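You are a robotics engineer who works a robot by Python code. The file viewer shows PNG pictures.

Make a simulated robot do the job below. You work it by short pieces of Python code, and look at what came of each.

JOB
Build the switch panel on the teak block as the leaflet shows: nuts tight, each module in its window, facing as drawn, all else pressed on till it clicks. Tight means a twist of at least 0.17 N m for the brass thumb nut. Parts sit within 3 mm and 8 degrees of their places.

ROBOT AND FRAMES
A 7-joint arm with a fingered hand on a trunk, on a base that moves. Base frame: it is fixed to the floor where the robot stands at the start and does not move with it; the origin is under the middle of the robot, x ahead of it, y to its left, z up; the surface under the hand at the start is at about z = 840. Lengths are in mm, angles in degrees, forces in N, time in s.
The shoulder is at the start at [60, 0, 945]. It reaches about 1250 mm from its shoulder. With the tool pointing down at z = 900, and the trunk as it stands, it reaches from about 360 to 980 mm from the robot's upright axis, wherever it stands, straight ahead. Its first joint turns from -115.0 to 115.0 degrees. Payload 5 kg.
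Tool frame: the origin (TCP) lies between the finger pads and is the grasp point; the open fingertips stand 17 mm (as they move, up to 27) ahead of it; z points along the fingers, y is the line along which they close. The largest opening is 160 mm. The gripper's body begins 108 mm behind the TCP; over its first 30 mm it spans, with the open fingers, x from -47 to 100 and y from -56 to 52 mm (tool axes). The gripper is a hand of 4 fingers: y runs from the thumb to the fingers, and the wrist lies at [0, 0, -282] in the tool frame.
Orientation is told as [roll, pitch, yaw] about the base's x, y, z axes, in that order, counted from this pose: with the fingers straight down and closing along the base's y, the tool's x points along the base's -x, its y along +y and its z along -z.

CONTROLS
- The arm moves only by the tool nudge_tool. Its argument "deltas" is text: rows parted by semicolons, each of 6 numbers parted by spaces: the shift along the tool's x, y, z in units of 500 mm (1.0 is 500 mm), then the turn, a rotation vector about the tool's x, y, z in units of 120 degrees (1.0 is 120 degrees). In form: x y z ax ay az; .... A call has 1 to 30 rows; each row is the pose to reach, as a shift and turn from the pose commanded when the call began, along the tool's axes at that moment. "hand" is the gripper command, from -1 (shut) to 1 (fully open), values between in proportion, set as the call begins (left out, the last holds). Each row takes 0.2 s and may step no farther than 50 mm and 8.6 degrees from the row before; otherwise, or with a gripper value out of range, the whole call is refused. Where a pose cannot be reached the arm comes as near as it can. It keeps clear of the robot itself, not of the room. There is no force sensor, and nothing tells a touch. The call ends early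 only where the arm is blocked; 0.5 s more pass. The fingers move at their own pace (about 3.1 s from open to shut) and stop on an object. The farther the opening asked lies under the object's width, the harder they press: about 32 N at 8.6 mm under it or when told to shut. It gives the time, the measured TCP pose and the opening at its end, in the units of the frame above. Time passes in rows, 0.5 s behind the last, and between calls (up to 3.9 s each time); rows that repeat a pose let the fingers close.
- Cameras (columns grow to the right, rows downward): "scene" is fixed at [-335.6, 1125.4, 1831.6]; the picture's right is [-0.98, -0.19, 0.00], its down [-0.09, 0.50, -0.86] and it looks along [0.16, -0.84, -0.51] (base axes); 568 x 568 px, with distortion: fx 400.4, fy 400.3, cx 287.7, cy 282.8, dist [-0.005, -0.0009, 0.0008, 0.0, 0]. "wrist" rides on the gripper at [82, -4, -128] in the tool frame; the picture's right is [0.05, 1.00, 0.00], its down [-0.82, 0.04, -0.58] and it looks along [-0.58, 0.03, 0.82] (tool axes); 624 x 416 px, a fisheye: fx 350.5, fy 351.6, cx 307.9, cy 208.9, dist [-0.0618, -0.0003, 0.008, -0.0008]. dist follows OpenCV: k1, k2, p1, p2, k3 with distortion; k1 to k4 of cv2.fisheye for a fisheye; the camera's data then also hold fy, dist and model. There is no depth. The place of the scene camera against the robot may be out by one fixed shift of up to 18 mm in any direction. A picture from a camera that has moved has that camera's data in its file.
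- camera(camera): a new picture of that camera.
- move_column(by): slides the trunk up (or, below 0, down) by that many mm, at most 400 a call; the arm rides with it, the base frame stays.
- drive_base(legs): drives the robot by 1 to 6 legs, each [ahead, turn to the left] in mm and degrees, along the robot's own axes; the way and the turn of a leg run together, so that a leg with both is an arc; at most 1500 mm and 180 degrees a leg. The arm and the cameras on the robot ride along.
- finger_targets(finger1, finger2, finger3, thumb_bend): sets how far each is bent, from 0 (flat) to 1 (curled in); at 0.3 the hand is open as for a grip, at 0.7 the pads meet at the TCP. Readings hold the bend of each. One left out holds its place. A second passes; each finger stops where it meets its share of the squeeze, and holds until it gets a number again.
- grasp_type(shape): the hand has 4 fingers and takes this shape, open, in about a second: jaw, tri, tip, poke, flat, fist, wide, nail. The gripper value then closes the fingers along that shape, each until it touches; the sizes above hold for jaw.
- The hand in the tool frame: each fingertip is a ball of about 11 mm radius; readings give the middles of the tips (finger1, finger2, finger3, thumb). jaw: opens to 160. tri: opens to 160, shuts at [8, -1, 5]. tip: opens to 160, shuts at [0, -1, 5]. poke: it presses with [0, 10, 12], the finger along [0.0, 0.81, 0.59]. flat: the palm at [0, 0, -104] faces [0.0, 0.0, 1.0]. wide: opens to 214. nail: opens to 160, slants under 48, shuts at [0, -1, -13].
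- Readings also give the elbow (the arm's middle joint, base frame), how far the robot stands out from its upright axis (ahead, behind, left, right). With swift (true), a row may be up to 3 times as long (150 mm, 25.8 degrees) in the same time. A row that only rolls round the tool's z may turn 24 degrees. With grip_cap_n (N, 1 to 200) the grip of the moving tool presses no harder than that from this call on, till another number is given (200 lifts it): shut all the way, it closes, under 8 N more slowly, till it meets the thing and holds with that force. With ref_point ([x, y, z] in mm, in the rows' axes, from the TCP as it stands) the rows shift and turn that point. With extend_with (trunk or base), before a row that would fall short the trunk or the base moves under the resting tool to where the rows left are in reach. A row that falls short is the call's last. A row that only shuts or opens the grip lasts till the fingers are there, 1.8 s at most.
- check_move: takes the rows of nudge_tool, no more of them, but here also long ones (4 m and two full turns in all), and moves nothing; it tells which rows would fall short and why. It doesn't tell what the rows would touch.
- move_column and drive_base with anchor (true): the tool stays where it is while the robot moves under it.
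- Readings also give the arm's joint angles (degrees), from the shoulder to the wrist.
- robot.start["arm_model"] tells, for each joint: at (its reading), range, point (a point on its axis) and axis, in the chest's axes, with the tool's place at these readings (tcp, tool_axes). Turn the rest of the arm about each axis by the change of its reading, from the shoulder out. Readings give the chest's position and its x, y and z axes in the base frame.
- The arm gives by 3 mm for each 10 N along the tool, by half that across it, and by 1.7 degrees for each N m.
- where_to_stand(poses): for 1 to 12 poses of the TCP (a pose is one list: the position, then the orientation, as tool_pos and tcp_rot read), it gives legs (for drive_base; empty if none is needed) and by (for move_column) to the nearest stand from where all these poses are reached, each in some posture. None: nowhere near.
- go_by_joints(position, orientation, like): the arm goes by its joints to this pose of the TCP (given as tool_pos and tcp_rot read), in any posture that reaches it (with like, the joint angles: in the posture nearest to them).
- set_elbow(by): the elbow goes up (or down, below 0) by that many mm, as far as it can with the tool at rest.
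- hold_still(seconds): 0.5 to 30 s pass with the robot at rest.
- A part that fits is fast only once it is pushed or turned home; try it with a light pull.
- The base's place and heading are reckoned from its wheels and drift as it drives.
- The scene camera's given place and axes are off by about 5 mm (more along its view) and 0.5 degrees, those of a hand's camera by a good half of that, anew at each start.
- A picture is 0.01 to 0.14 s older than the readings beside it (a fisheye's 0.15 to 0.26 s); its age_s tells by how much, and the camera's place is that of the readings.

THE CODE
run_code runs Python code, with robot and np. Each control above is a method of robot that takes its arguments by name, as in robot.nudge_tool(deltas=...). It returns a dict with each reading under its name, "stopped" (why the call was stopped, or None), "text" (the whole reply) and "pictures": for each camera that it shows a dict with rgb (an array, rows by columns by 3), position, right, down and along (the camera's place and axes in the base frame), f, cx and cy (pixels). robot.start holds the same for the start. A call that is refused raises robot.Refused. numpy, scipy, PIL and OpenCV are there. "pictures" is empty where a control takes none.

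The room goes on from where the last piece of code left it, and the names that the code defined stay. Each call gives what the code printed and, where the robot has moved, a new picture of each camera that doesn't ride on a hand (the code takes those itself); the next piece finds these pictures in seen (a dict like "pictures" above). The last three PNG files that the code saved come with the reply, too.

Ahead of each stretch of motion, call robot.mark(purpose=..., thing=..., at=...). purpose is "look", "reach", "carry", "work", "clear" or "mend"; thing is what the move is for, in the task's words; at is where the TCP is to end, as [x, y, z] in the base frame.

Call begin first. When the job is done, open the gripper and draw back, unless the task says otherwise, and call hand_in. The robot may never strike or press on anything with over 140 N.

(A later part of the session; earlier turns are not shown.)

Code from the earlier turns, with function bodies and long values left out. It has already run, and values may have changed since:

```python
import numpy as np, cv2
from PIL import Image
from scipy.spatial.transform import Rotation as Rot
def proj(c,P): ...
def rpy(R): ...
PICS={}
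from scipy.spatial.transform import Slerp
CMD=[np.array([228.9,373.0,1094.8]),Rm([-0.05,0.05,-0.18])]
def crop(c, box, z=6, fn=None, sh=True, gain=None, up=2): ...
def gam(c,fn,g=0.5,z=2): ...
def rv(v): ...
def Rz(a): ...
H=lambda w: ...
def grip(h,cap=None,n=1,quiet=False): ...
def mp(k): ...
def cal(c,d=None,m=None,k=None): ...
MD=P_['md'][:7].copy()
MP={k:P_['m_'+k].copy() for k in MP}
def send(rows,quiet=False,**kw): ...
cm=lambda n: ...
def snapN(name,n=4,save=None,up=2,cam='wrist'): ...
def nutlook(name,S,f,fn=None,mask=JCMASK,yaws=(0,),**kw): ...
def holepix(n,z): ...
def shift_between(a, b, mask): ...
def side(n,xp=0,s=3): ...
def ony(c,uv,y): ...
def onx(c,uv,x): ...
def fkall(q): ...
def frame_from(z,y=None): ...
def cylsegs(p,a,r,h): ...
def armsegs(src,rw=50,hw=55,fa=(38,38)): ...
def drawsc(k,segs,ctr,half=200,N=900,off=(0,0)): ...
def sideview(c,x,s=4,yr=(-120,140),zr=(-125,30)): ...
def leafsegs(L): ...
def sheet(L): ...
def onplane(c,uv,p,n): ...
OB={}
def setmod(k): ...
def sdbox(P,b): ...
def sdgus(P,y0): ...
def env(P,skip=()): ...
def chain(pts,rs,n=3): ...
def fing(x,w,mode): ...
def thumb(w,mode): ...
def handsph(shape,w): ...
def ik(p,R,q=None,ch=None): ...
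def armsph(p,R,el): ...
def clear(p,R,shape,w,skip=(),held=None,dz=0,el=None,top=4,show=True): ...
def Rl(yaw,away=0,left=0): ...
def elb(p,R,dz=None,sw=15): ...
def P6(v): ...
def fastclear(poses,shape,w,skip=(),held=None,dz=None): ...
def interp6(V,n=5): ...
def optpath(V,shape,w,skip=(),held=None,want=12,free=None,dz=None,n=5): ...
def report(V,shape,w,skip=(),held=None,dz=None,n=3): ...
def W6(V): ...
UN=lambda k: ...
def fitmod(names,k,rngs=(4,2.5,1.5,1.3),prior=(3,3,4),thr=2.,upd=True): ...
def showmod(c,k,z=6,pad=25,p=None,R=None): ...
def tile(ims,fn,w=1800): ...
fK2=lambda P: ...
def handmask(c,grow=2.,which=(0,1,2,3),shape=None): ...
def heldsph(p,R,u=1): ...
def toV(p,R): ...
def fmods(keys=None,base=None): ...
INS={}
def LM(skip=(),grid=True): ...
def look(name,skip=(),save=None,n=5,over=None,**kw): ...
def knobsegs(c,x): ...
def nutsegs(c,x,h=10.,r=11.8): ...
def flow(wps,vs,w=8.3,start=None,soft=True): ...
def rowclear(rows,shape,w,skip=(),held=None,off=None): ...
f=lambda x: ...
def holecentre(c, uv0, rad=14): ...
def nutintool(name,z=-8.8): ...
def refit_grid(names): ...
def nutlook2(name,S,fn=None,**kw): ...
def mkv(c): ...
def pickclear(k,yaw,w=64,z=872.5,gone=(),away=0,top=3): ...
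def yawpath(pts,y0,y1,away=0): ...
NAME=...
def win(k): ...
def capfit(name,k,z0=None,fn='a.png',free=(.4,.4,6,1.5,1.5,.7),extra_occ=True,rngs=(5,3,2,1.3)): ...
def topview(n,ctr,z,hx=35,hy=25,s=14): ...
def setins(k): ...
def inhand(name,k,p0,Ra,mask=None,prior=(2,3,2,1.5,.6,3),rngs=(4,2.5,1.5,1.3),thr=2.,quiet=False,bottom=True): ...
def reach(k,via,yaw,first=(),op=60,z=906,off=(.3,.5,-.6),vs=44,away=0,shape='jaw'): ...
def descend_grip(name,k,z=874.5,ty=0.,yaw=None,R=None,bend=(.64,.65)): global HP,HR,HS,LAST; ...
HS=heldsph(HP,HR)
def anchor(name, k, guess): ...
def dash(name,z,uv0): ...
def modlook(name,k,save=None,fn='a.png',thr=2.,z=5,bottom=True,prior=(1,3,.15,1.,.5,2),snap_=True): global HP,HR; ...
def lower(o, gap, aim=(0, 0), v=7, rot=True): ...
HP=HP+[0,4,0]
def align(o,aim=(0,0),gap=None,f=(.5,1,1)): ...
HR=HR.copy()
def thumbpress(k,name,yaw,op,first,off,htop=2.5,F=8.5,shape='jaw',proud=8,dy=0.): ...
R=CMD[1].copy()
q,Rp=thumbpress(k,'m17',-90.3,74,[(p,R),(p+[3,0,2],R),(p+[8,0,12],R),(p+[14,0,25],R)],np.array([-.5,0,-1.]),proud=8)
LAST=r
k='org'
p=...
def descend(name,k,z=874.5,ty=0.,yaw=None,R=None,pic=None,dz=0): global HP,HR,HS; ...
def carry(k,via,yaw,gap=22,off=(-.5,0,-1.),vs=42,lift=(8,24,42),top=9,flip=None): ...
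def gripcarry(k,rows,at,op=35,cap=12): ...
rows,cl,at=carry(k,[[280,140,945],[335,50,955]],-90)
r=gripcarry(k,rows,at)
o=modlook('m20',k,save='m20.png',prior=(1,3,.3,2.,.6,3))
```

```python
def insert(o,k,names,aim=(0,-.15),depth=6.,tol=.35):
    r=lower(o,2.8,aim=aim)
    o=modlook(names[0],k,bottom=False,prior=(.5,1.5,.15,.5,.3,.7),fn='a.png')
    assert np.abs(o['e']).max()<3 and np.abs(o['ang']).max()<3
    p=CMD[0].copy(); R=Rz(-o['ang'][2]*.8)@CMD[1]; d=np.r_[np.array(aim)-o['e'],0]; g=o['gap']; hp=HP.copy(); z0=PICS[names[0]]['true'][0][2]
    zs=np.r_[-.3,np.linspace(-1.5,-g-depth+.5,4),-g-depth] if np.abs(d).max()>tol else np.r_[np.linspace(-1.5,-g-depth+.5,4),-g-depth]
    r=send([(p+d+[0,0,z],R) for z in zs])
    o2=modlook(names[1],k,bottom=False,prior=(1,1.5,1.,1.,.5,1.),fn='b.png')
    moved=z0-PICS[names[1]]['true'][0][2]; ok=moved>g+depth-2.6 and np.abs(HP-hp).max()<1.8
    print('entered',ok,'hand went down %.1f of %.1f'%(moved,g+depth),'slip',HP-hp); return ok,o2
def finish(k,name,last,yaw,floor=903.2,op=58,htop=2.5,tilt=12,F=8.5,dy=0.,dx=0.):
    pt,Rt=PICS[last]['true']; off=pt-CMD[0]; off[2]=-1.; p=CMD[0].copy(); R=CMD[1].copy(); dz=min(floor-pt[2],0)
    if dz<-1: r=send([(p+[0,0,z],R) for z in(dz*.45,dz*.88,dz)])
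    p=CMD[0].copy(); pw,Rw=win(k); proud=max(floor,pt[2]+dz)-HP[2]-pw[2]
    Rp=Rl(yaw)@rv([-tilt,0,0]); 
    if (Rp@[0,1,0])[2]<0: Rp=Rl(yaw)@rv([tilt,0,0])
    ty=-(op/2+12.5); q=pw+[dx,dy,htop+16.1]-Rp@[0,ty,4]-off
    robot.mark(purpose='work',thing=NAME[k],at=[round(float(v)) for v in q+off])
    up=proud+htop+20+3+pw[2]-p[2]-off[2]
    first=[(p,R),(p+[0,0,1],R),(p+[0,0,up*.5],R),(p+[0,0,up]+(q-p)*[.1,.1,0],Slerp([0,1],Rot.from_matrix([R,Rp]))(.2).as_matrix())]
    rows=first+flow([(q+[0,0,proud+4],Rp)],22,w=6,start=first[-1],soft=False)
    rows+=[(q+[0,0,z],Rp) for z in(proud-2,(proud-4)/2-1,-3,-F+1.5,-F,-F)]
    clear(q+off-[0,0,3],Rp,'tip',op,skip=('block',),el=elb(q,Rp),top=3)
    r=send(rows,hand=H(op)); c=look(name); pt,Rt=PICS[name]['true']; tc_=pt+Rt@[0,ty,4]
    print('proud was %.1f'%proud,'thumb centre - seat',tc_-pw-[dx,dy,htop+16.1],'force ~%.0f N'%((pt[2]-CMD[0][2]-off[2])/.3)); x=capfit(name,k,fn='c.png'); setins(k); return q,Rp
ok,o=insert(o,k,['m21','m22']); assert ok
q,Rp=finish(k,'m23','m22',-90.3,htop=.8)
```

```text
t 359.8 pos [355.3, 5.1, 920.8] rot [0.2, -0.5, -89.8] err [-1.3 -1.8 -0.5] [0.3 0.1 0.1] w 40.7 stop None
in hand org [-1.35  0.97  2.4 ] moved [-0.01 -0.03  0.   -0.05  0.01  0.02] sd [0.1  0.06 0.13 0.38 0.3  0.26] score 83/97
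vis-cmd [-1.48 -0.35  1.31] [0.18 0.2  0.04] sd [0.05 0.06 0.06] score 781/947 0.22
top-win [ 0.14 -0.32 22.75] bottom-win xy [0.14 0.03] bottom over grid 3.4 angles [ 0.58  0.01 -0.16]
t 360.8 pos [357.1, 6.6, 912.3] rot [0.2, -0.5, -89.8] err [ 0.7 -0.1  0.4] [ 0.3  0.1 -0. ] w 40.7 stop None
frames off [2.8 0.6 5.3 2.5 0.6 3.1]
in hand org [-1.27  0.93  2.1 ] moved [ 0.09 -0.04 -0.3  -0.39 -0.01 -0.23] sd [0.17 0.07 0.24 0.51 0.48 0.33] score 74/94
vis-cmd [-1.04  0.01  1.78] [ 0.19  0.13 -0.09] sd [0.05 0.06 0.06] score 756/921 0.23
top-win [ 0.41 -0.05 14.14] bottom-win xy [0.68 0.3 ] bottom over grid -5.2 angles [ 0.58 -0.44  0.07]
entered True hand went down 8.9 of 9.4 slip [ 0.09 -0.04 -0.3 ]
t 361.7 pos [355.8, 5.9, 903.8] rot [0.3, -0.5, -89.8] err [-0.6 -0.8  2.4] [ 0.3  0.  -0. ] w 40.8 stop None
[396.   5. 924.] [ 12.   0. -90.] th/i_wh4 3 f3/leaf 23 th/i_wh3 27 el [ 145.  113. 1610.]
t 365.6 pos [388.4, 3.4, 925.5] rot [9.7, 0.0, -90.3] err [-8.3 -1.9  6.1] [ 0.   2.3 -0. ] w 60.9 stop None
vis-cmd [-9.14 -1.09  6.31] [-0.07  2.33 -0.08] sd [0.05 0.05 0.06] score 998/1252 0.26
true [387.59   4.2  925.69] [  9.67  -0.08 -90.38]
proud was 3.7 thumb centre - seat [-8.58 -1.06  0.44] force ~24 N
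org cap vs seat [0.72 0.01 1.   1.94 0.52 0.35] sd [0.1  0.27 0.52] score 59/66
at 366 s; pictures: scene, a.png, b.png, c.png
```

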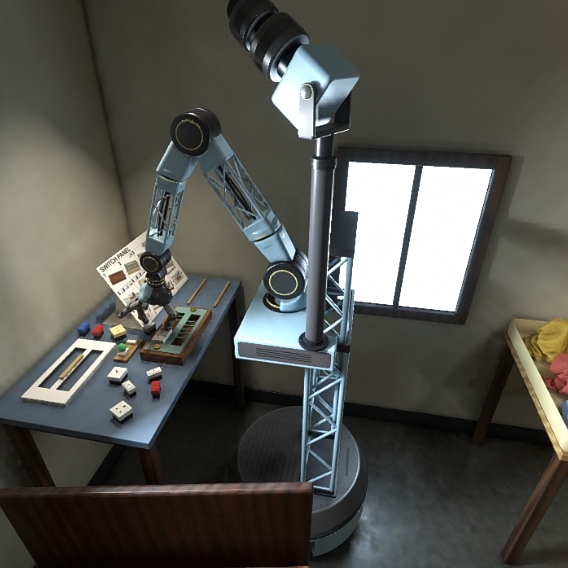

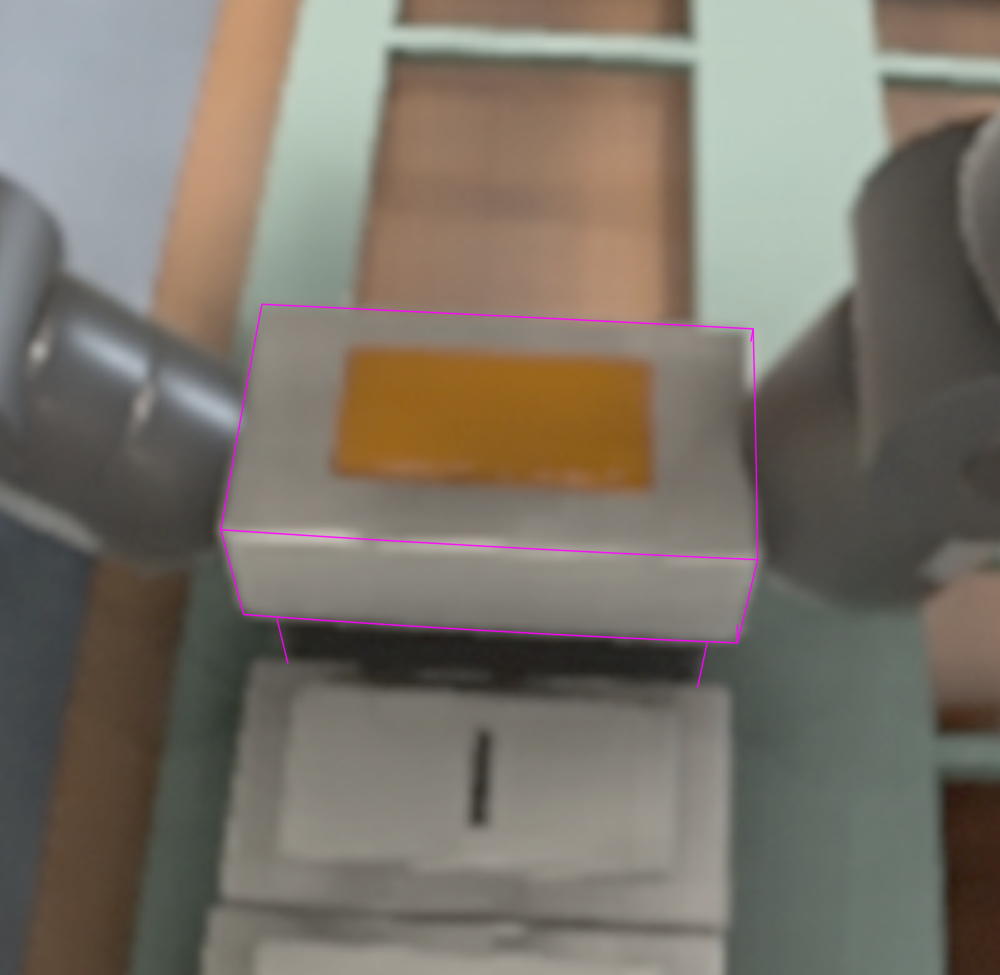

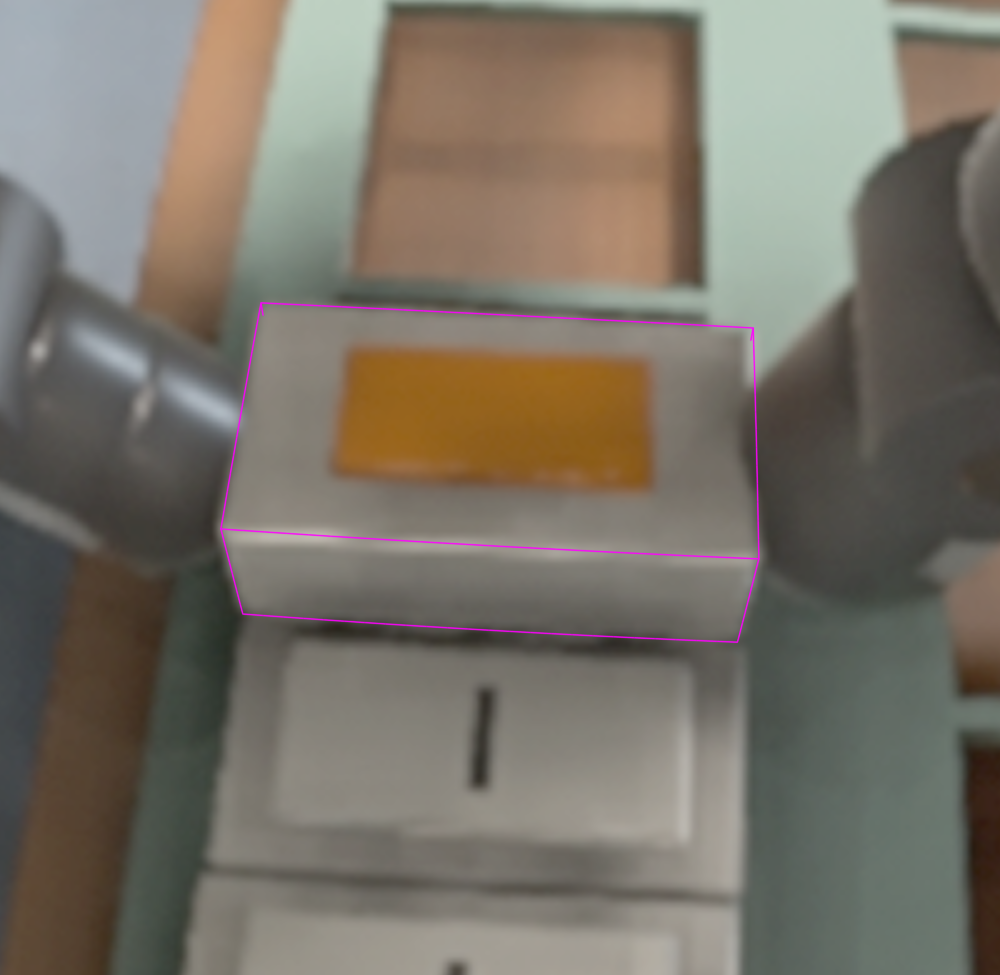

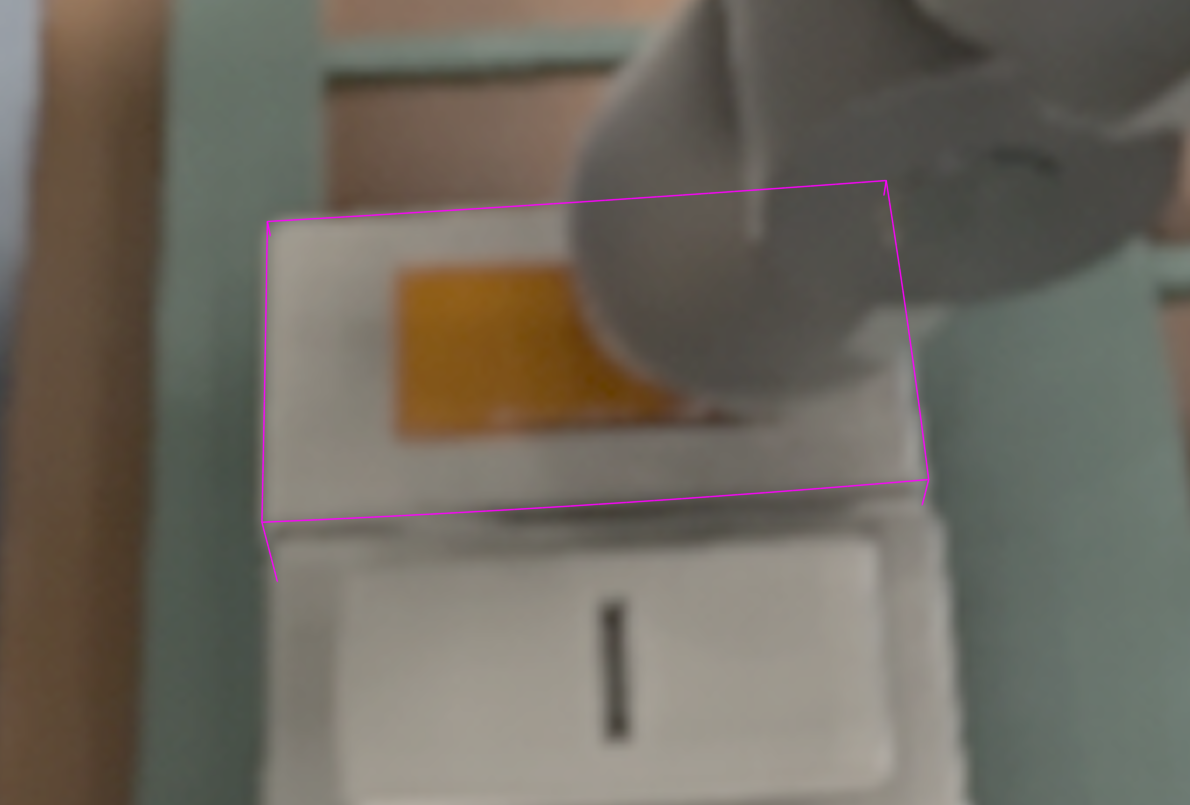

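```python
print(LAST['text']); print(CMD[0],rpy(CMD[1]))
gam(PICS['m23'],'a.png',g=.6)
def sidestrip(n,x,y0,y1,s=10):
    c=cal(PICS[n]); Y,Z=np.meshgrid(np.arange(y1,y0,-1/s),np.arange(906,876,-1/s)); uv=proj(c,np.c_[np.full(Y.size,x),Y.ravel(),Z.ravel()]).astype(np.float32)
    return (255*(cv2.remap(c['rgb'],uv[:,0].reshape(Y.shape),uv[:,1].reshape(Y.shape),cv2.INTER_CUBIC)/255.)**.55).astype(np.uint8)
tile([topview('m23',[356,31],897.45,hx=32,hy=45,s=10),topview('m20',[356,31],897.45,hx=32,hy=45,s=10)],'b.png')
```

```text
clock: 365.6
tool_pos: [388.4, 3.4, 925.5]
tcp_rot: [9.7, 0.0, -90.3]
gripper_width: 60.9
shape: tip
bend: [0.02, 0.55, 0.01, 0.54]
fingertips: [[29.3, 123.8, -15.0], [-0.5, 39.7, 6.2], [-29.8, 124.8, -15.0], [-0.2, -44.1, 3.7]]
joint angles: [-1.2, 26.4, -0.6, 134.2, 0.6, 9.8, 0.3]
elbow: [146.9, 5.3, 1621.5]
joints allow a turn about the tool's z of: [240.0, -240.0]
trunk travel left (down, up): [-550.0, 440.0]
robot x, y, heading: [-176.1, -0.4, -0.2]
stands out: [695.0, 310.0, 350.0, 350.0]
chest position: [-172.6, 1.5, 1195.2]
chest axes: [[1.0, -0.0032, 0.0015], [0.0032, 1.0, 0.0], [-0.0015, 0.0, 1.0]]
[396.73   5.29 919.38] [ 12.    0.  -90.3]
at 366 s; pictures: a.png, b.png
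```

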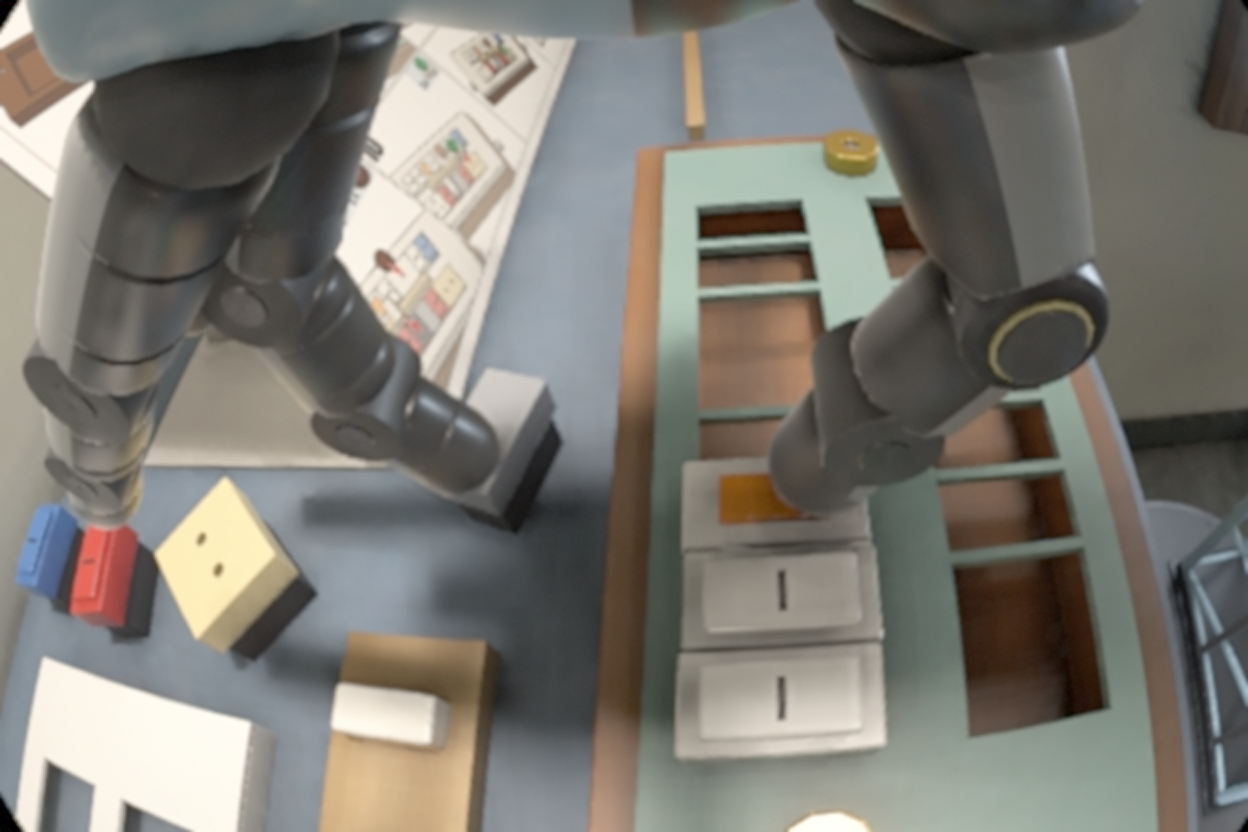

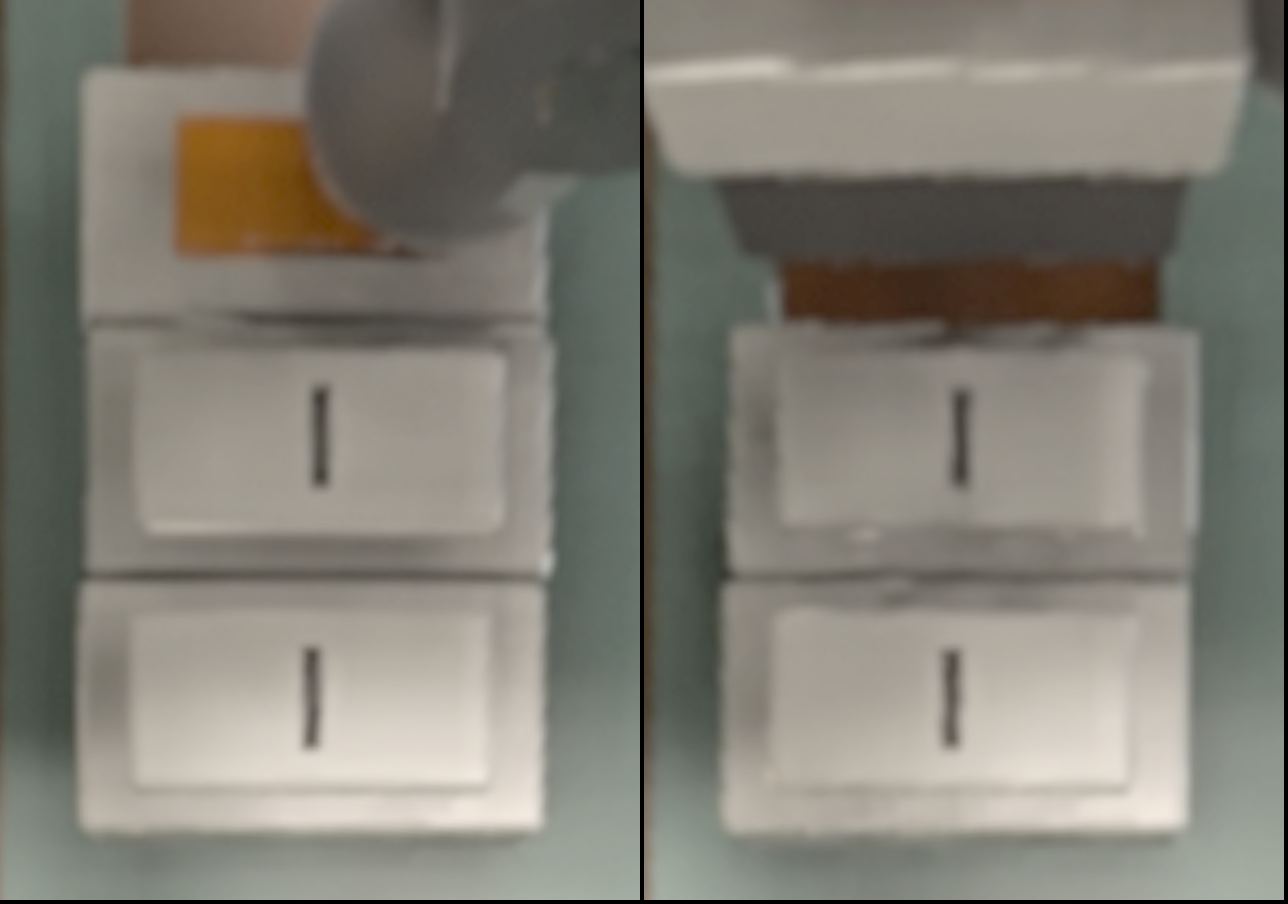

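```python
def finish(k,name,last,yaw,floor=903.2,op=58,htop=2.5,tilt=10,F=9,dy=0.,dx=0.,stop=5.6):
    pt,Rt=PICS[last]['true']; off=pt-CMD[0]; off[2]=min(off[2],.5); p=CMD[0].copy(); R=CMD[1].copy(); pw,Rw=win(k)
    floor=max(floor,pw[2]+stop+HP[2]); dz=min(floor-pt[2],0)
    if dz<-1: r=send([(p+[0,0,z],R) for z in(dz*.45,dz*.88,dz)])
    p=CMD[0].copy(); proud=pt[2]+dz-HP[2]-pw[2]+1
    Rp=Rl(yaw)@rv([-tilt,0,0])
    if (Rp@[0,1,0])[2]<0: Rp=Rl(yaw)@rv([tilt,0,0])
    th=np.array([0,-(op/2+12.5),4]); tq=pw+[dx,dy,htop+16.1]-off; q=tq-Rp@th
    robot.mark(purpose='work',thing=NAME[k],at=[round(float(v)) for v in q+off])
    t0=p+R@th; zt=tq[2]+proud+7; sl_=Slerp([0,1],Rot.from_matrix([R,Rp])); at=lambda t,u:(t-sl_(u).as_matrix()@th,sl_(u).as_matrix())
    mix=lambda u,z:np.r_[t0[:2]*(1-u)+tq[:2]*u,z]
    rows=[(p,R),(p+[0,0,1.5],R),at(mix(0,(t0[2]+zt)/2+2),.1),at(mix(.12,zt+1),.35),at(mix(.6,zt+1),.75),at(mix(.97,zt),1),at(mix(1,zt-2),1)]
    rows+=[(q+[0,0,z],Rp) for z in(proud-1,(proud-5)/2,-3.5,-F+1.5,-F,-F)]
    clear(q+off-[0,0,3],Rp,'tip',op,skip=('block',),el=elb(q,Rp),top=3)
    r=send(rows,hand=H(op)); c=look(name); pt,Rt=PICS[name]['true']; tc_=pt+Rt@th
    print('proud was %.1f'%(proud-1),'thumb centre - seat',tc_-pw-[dx,dy,htop+16.1],'force ~%.0f N'%((pt[2]-CMD[0][2]-off[2])/.3)); x=capfit(name,k,fn=None); setins(k)
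    Image.fromarray(topview(name,pw+[0,12,0],pw[2],hx=36,hy=48,s=8)).save('c.png'); return q,Rp
k='wh1'
p=np.r_[MP[k][:2],874.5]; clear(p,Rl(MP[k][2]+90),'tip',58,('table',k),el=elb(p,Rl(-45)))
p=CMD[0].copy(); R=CMD[1].copy()
r=reach(k,[[355,110,945],[315,185,922]],MP[k][2]+90,first=[(p+[-6,0,4],R),(p+[-7,0,12],R),(p+[-9,8,22],Rl(-88)@rv([-6,0,0]) if (Rl(-88)@rv([-6,0,0])@[0,1,0])[2]>0 else Rl(-88)@rv([6,0,0]))],op=58,shape='tip',off=(0,-1,-.5))
c=look('m24',skip=(k,),save='m24.png'); fitmod(['m24'],k); Image.fromarray(showmod('m24',k,z=6)).save('b.png')
```

```text
[307. 202. 874.] [  0.   0. -45.] f3/dim 7 f1/wh2 14 f2/wh2 18 f3/wh2 25 el [ 116.  230. 1577.]
rows 8 least clearance 0.4 ('th', 'i_org') at [393.  12. 926.]
Traceback (most recent call last):
  File "code164", line 21, in <module>
    r=reach(k,[[355,110,945],[315,185,922]],MP[k][2]+90,first=[(p+[-6,0,4],R),(p+[-7,0,12],R),(p+[-9,8,22],Rl(-88)@rv([-6,0,0]) if (Rl(-88)@rv([-6,0,0])@[0,1,0])[2]>0 else Rl(-88)@rv([6,0,0]))],op=58,shape='tip',off=(0,-1,-.5))
  File "code150", line 29, in reach
    rows+=flow(W,vs,w=8.4,start=st); cl=rowclear(rows[len(first):],shape,op); assert cl>3.5
                                                                                     ^^^^^^
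AssertionError
at 366 s; pictures: none, as the robot has not moved
```

```python
def rowclear(rows,shape,w,skip=(),held=None,off=(.3,-.5,-.8),start=None):
    pp=[start or (CMD[0],CMD[1])]+rows; Q=[]
    for a,b in zip(pp[:-1],pp[1:]):
        sl_=Slerp([0,1],Rot.from_matrix([a[1],b[1]]))
        for t in(.33,.67,1): Q.append((a[0]*(1-t)+b[0]*t+off,sl_(t).as_matrix()))
    cl=fastclear(Q,shape,w,skip,held); i=cl.argmin(); o=clear(*Q[i],shape,w,skip,held,el=elb(*Q[i]),show=False)[0]
    print('rows',len(rows),'least clearance %.1f'%cl[i],o[1:],'at',np.round(Q[i][0])); return cl[i]
def liftoff(to,dx=0):
    p=CMD[0].copy(); R=CMD[1].copy(); d=np.r_[(np.array(to)-p)[:2],0]; d/=np.linalg.norm(d)
    return [(p+[dx,0,7],R),(p+[dx,0,17]+d*2,R),(p+[dx,0,24]+d*14,R)]
def reach(k,via,yaw,first=(),op=58,z=906,off=(0,-1,-.5),vs=44,away=0,left=0,shape='tip',at=None,skip=()):
    robot.mark(purpose='reach',thing=NAME[k],at=at or [round(float(MP[k][0])),round(float(MP[k][1])),874])
    rows=list(first); st=rows[-1] if rows else (CMD[0],CMD[1]); tgt=(np.r_[MP[k][:2],z] if at is None else np.r_[at[:2],z])-np.array(off)
    P=np.array([st[0]]+list(via)+[tgt],float); s=np.r_[0,np.cumsum(np.linalg.norm(np.diff(P,axis=0),axis=1))]
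    v0=toV(*st); v0[3]=(v0[3]+215)%360-215; v1=np.array([yaw,away,left]); W=[]
    for i in range(1,len(P)):
        for t in(.5,1):
            u=(s[i-1]*(1-t)+s[i]*t)/s[-1]; W.append((P[i-1]*(1-t)+P[i]*t,Rl(*(v0[3:]*(1-u)+v1*u))))
    rows+=flow(W,vs,w=8.4,start=st); cl=rowclear(rows[len(first):],shape,op,start=st,skip=skip); assert cl>3.5
    r=send(rows,hand=H(op)); return r
r=reach(k,[[355,110,945],[315,185,922]],MP[k][2]+90,first=liftoff([355,110,0],dx=-6))
c=look('m24',skip=(k,),save='m24.png'); fitmod(['m24'],k); Image.fromarray(showmod('m24',k,z=6)).save('b.png')
```

```text
rows 8 least clearance 15.8 ('th', 'i_wh4') at [384.  23. 943.]
t 368.2 pos [306.3, 201.5, 906.4] rot [0.0, 0.0, -44.9] err [-1.1 -1.3 -0.1] [-0.   0.   0.2] w 58.0 stop None
frames off [3.6 0.7 0.3 0.7 3.5]
vis-cmd [-1.61 -1.3  -0.49] [-0.11  0.05 -0.16] sd [0.07 0.07 0.1 ] score 791/965 0.21
true [305.76 201.51 906.01] [ -0.12  -0.04 -45.22]
n,med|r| [(134, 0.33)]
wh1 [ 307.35  201.96 -135.15] [0.05 0.05 0.18]
at 368 s; pictures: scene, m24.png, b.png
```

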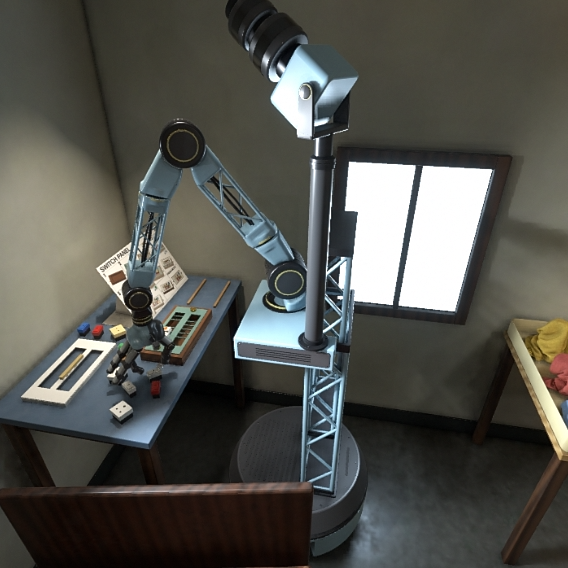

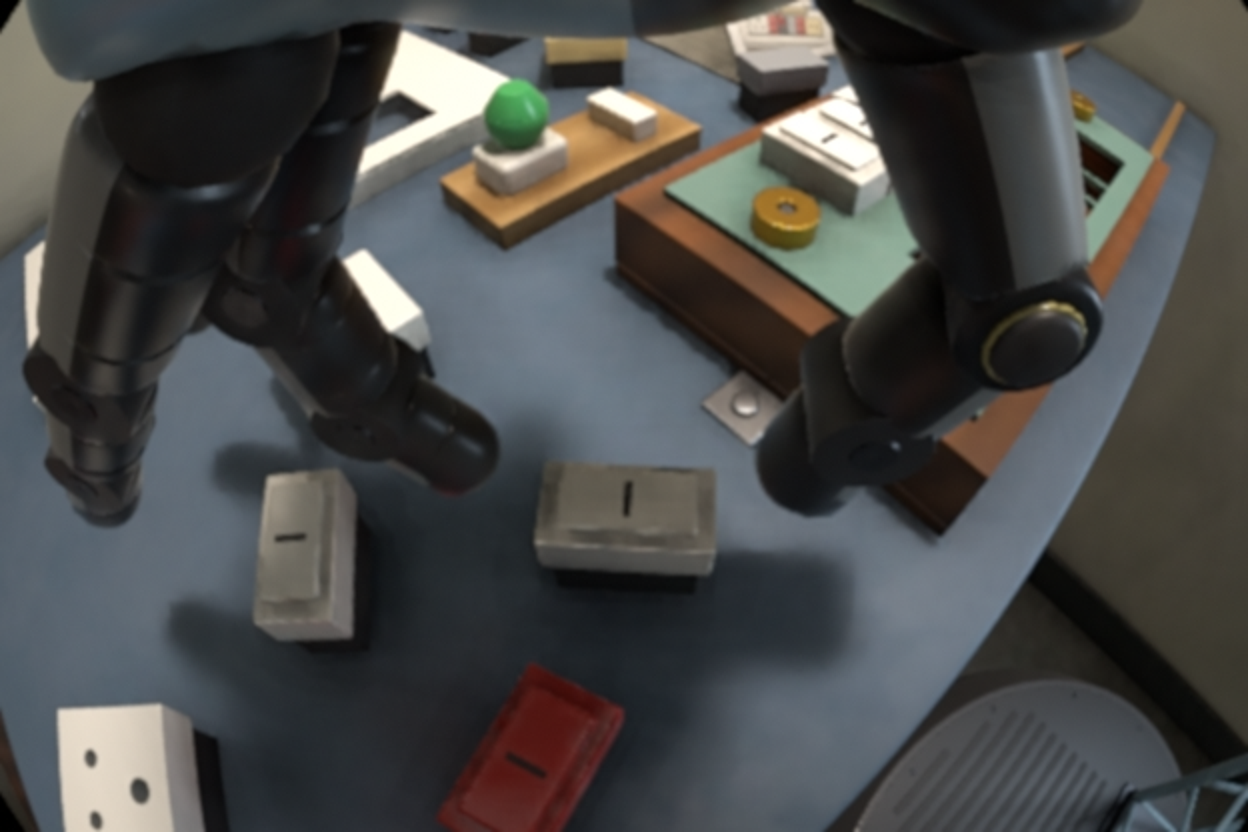

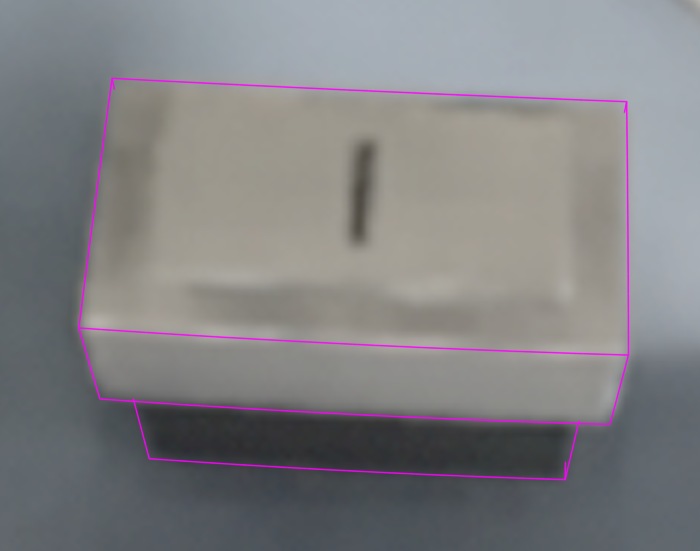

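```python
def gripcarry(k,rows,at,op=35,cap=12):
    robot.mark(purpose='carry',thing=NAME[k],at=at); a=(CMD[0].copy(),CMD[1].copy())
    r=send([a,(a[0]+[0,0,1.5],a[1])]+rows,hand=H(op),grip_cap_n=cap); print(r['fingertips'],r['joint angles']); MP.pop(k,None); OB.pop(k,None); return r
r=descend('m24',k,z=874.8,pic='m25'); assert np.abs(HP).max()<3.5
rows,cl,at=carry(k,[[320,150,945],[350,30,955]],-90,off=(-1.2,-.3,.3),lift=(10,26,44)); assert cl>4
r=gripcarry(k,rows,at)
o=modlook('m26',k,save='m26.png',prior=(1,3,.3,2.,.6,3))
```

```text
t 369.4 pos [307.2, 203.2, 875.7] rot [0.0, 0.2, -45.0] err [-1.8 -0.1  0.4] [ 0.1  0.1 -0. ] w 58.0 stop None
vis-cmd [-1.65 -0.42  0.36] [ 0.22  0.18 -0.09] sd [0.06 0.05 0.08] score 689/860 0.23
true [307.32 202.83 875.65] [  0.03   0.28 -45.08]
n,med|r| [(125, 0.36)]
wh1 [ 307.31  201.79 -135.28] [0.04 0.05 0.17]
in tool before closing [-0.74 -0.73  1.98]
rows 10 least clearance 5.9 ('held', 'i_org') at [358. -20. 940.]
t 373.3 pos [358.0, -19.7, 939.5] rot [0.1, 0.2, -90.2] err [ 0.3 -0.6 -1. ] [-0.1 -0.1 -0.1] w 41.3 stop None
[[30.2, 93.4, 4.9], [0.9, 30.2, 6.3], [-30.0, 95.7, 3.9], [0.4, -32.0, 4.3]] [0.3, 25.0, -2.4, 132.2, 3.2, 22.7, -5.3]
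frames off [3.5 0.7 0.6 1.6 4.8 3.2]
in hand wh1 [-1.48  1.09  1.69] moved [-0.74  1.82 -0.29  0.69  0.33  0.01] sd [0.13 0.06 0.17 0.23 0.29 0.22] score 109/131
vis-cmd [-0.52 -0.8  -1.52] [-0.01 -0.01 -0.18] sd [0.06 0.07 0.07] score 851/1026 0.22
top-win [ 2.5  -1.25 39.84] bottom-win xy [ 2.08 -1.05] bottom over grid 20.5 angles [ 0.32  0.68 -0.19]
at 373 s; pictures: scene, m26.png, a.png
```

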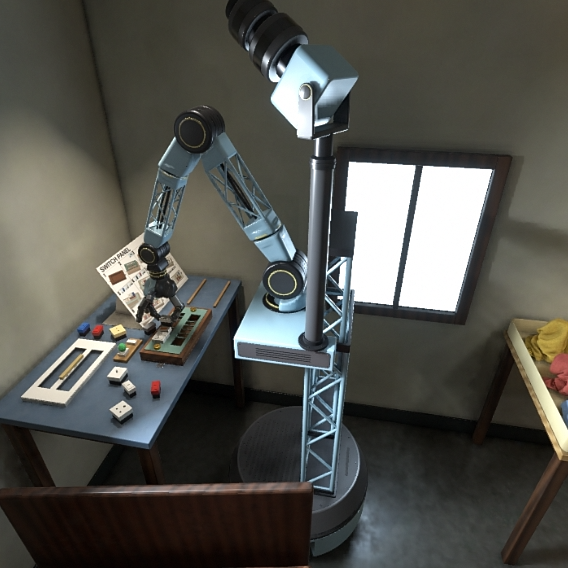

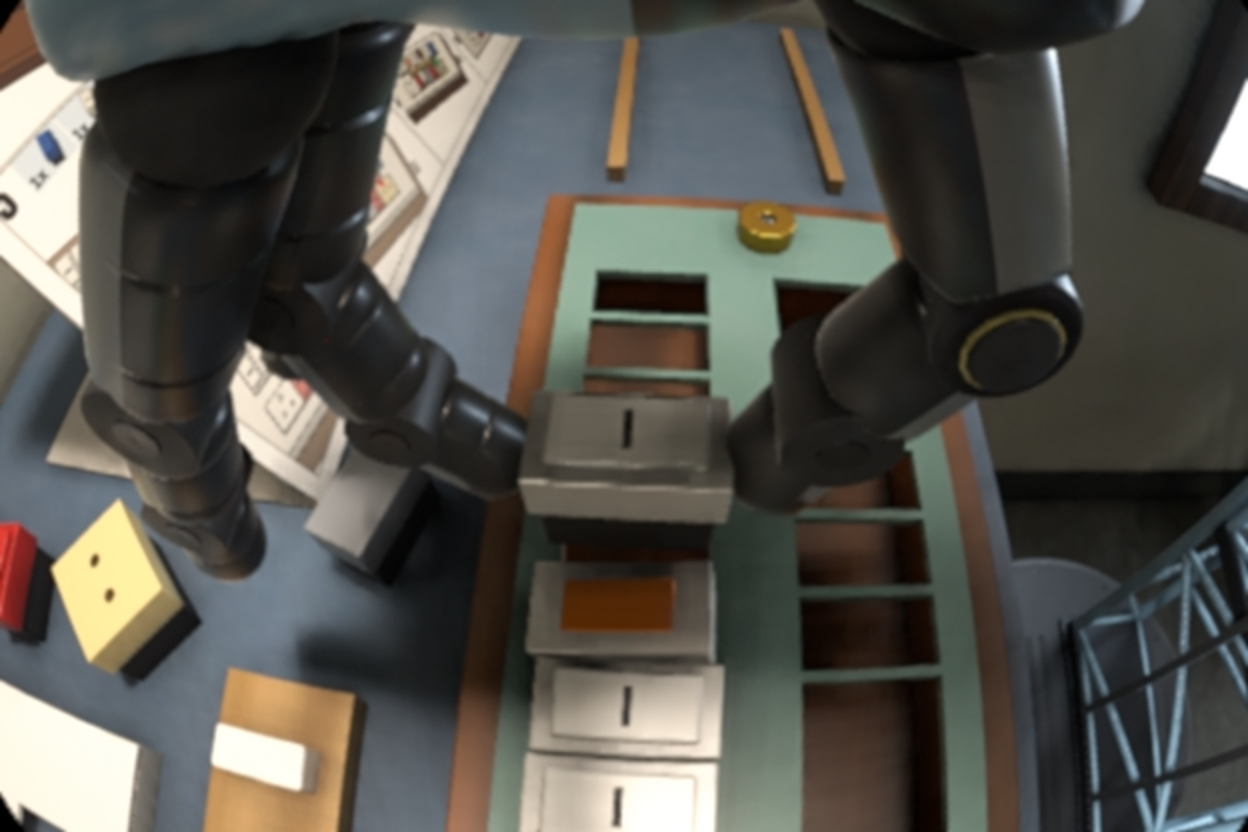

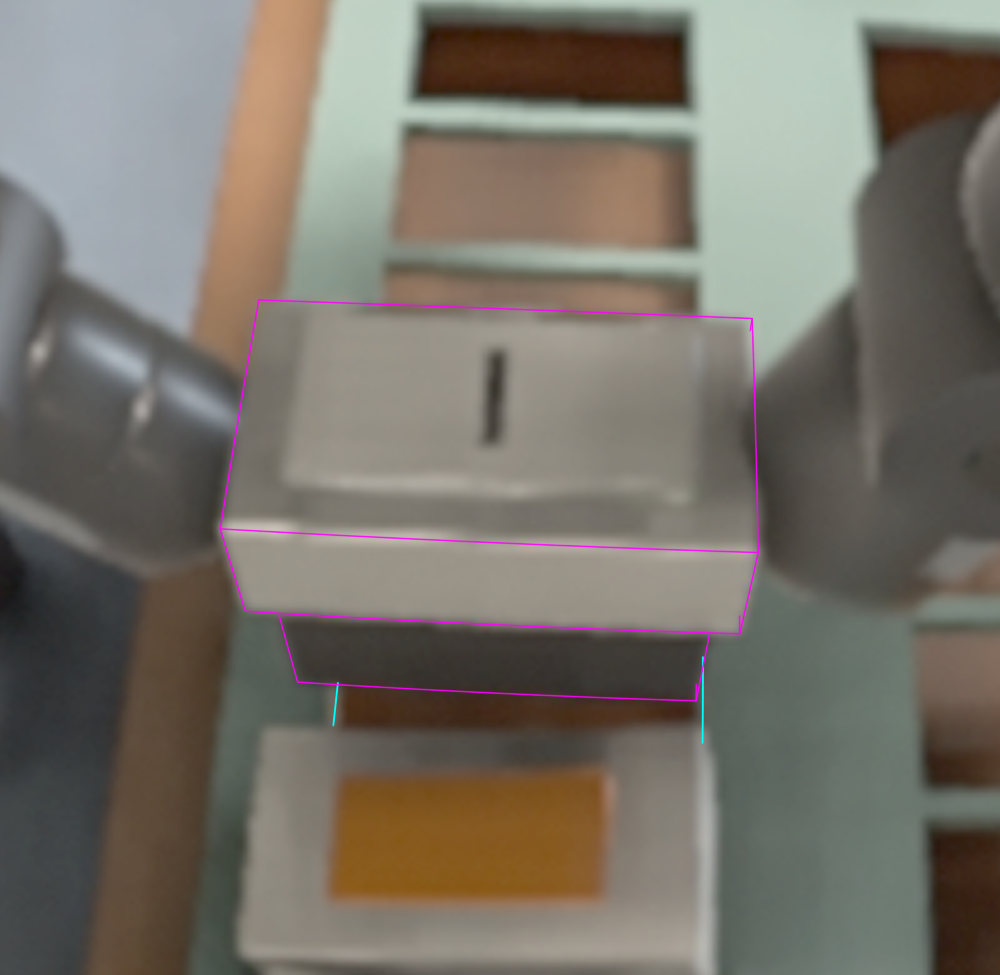

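```python
keep=INS.pop('org')
for j in('org','wh4'): 
    if j=='wh4': kk=INS.pop('wh4')
    x=capfit('m26',j,fn='a.png' if j=='org' else None,free=(3,1,6,3,10,2))
INS['wh4']=kk; INS['org']=keep
tile([topview('m26',[356,22],897.45,hx=36,hy=40,s=11),topview('m24',[356,22],897.45,hx=36,hy=40,s=11)],'b.png')
s=snapN('sc7',8,cam='scene')
crop(PICS['m26'],(480,520,780,830),8,'c.png');
```

```text
org cap vs seat [ 0.05 -0.43  2.66 -2.61  4.75  1.8 ] sd [0.29 0.31 0.92] score 62/71
wh4 cap vs seat [ 0.46 -0.28  2.6  -0.54  5.47 -0.52] sd [0.16 0.16 1.06] score 89/104
at 373 s; pictures: a.png, b.png, c.png
```

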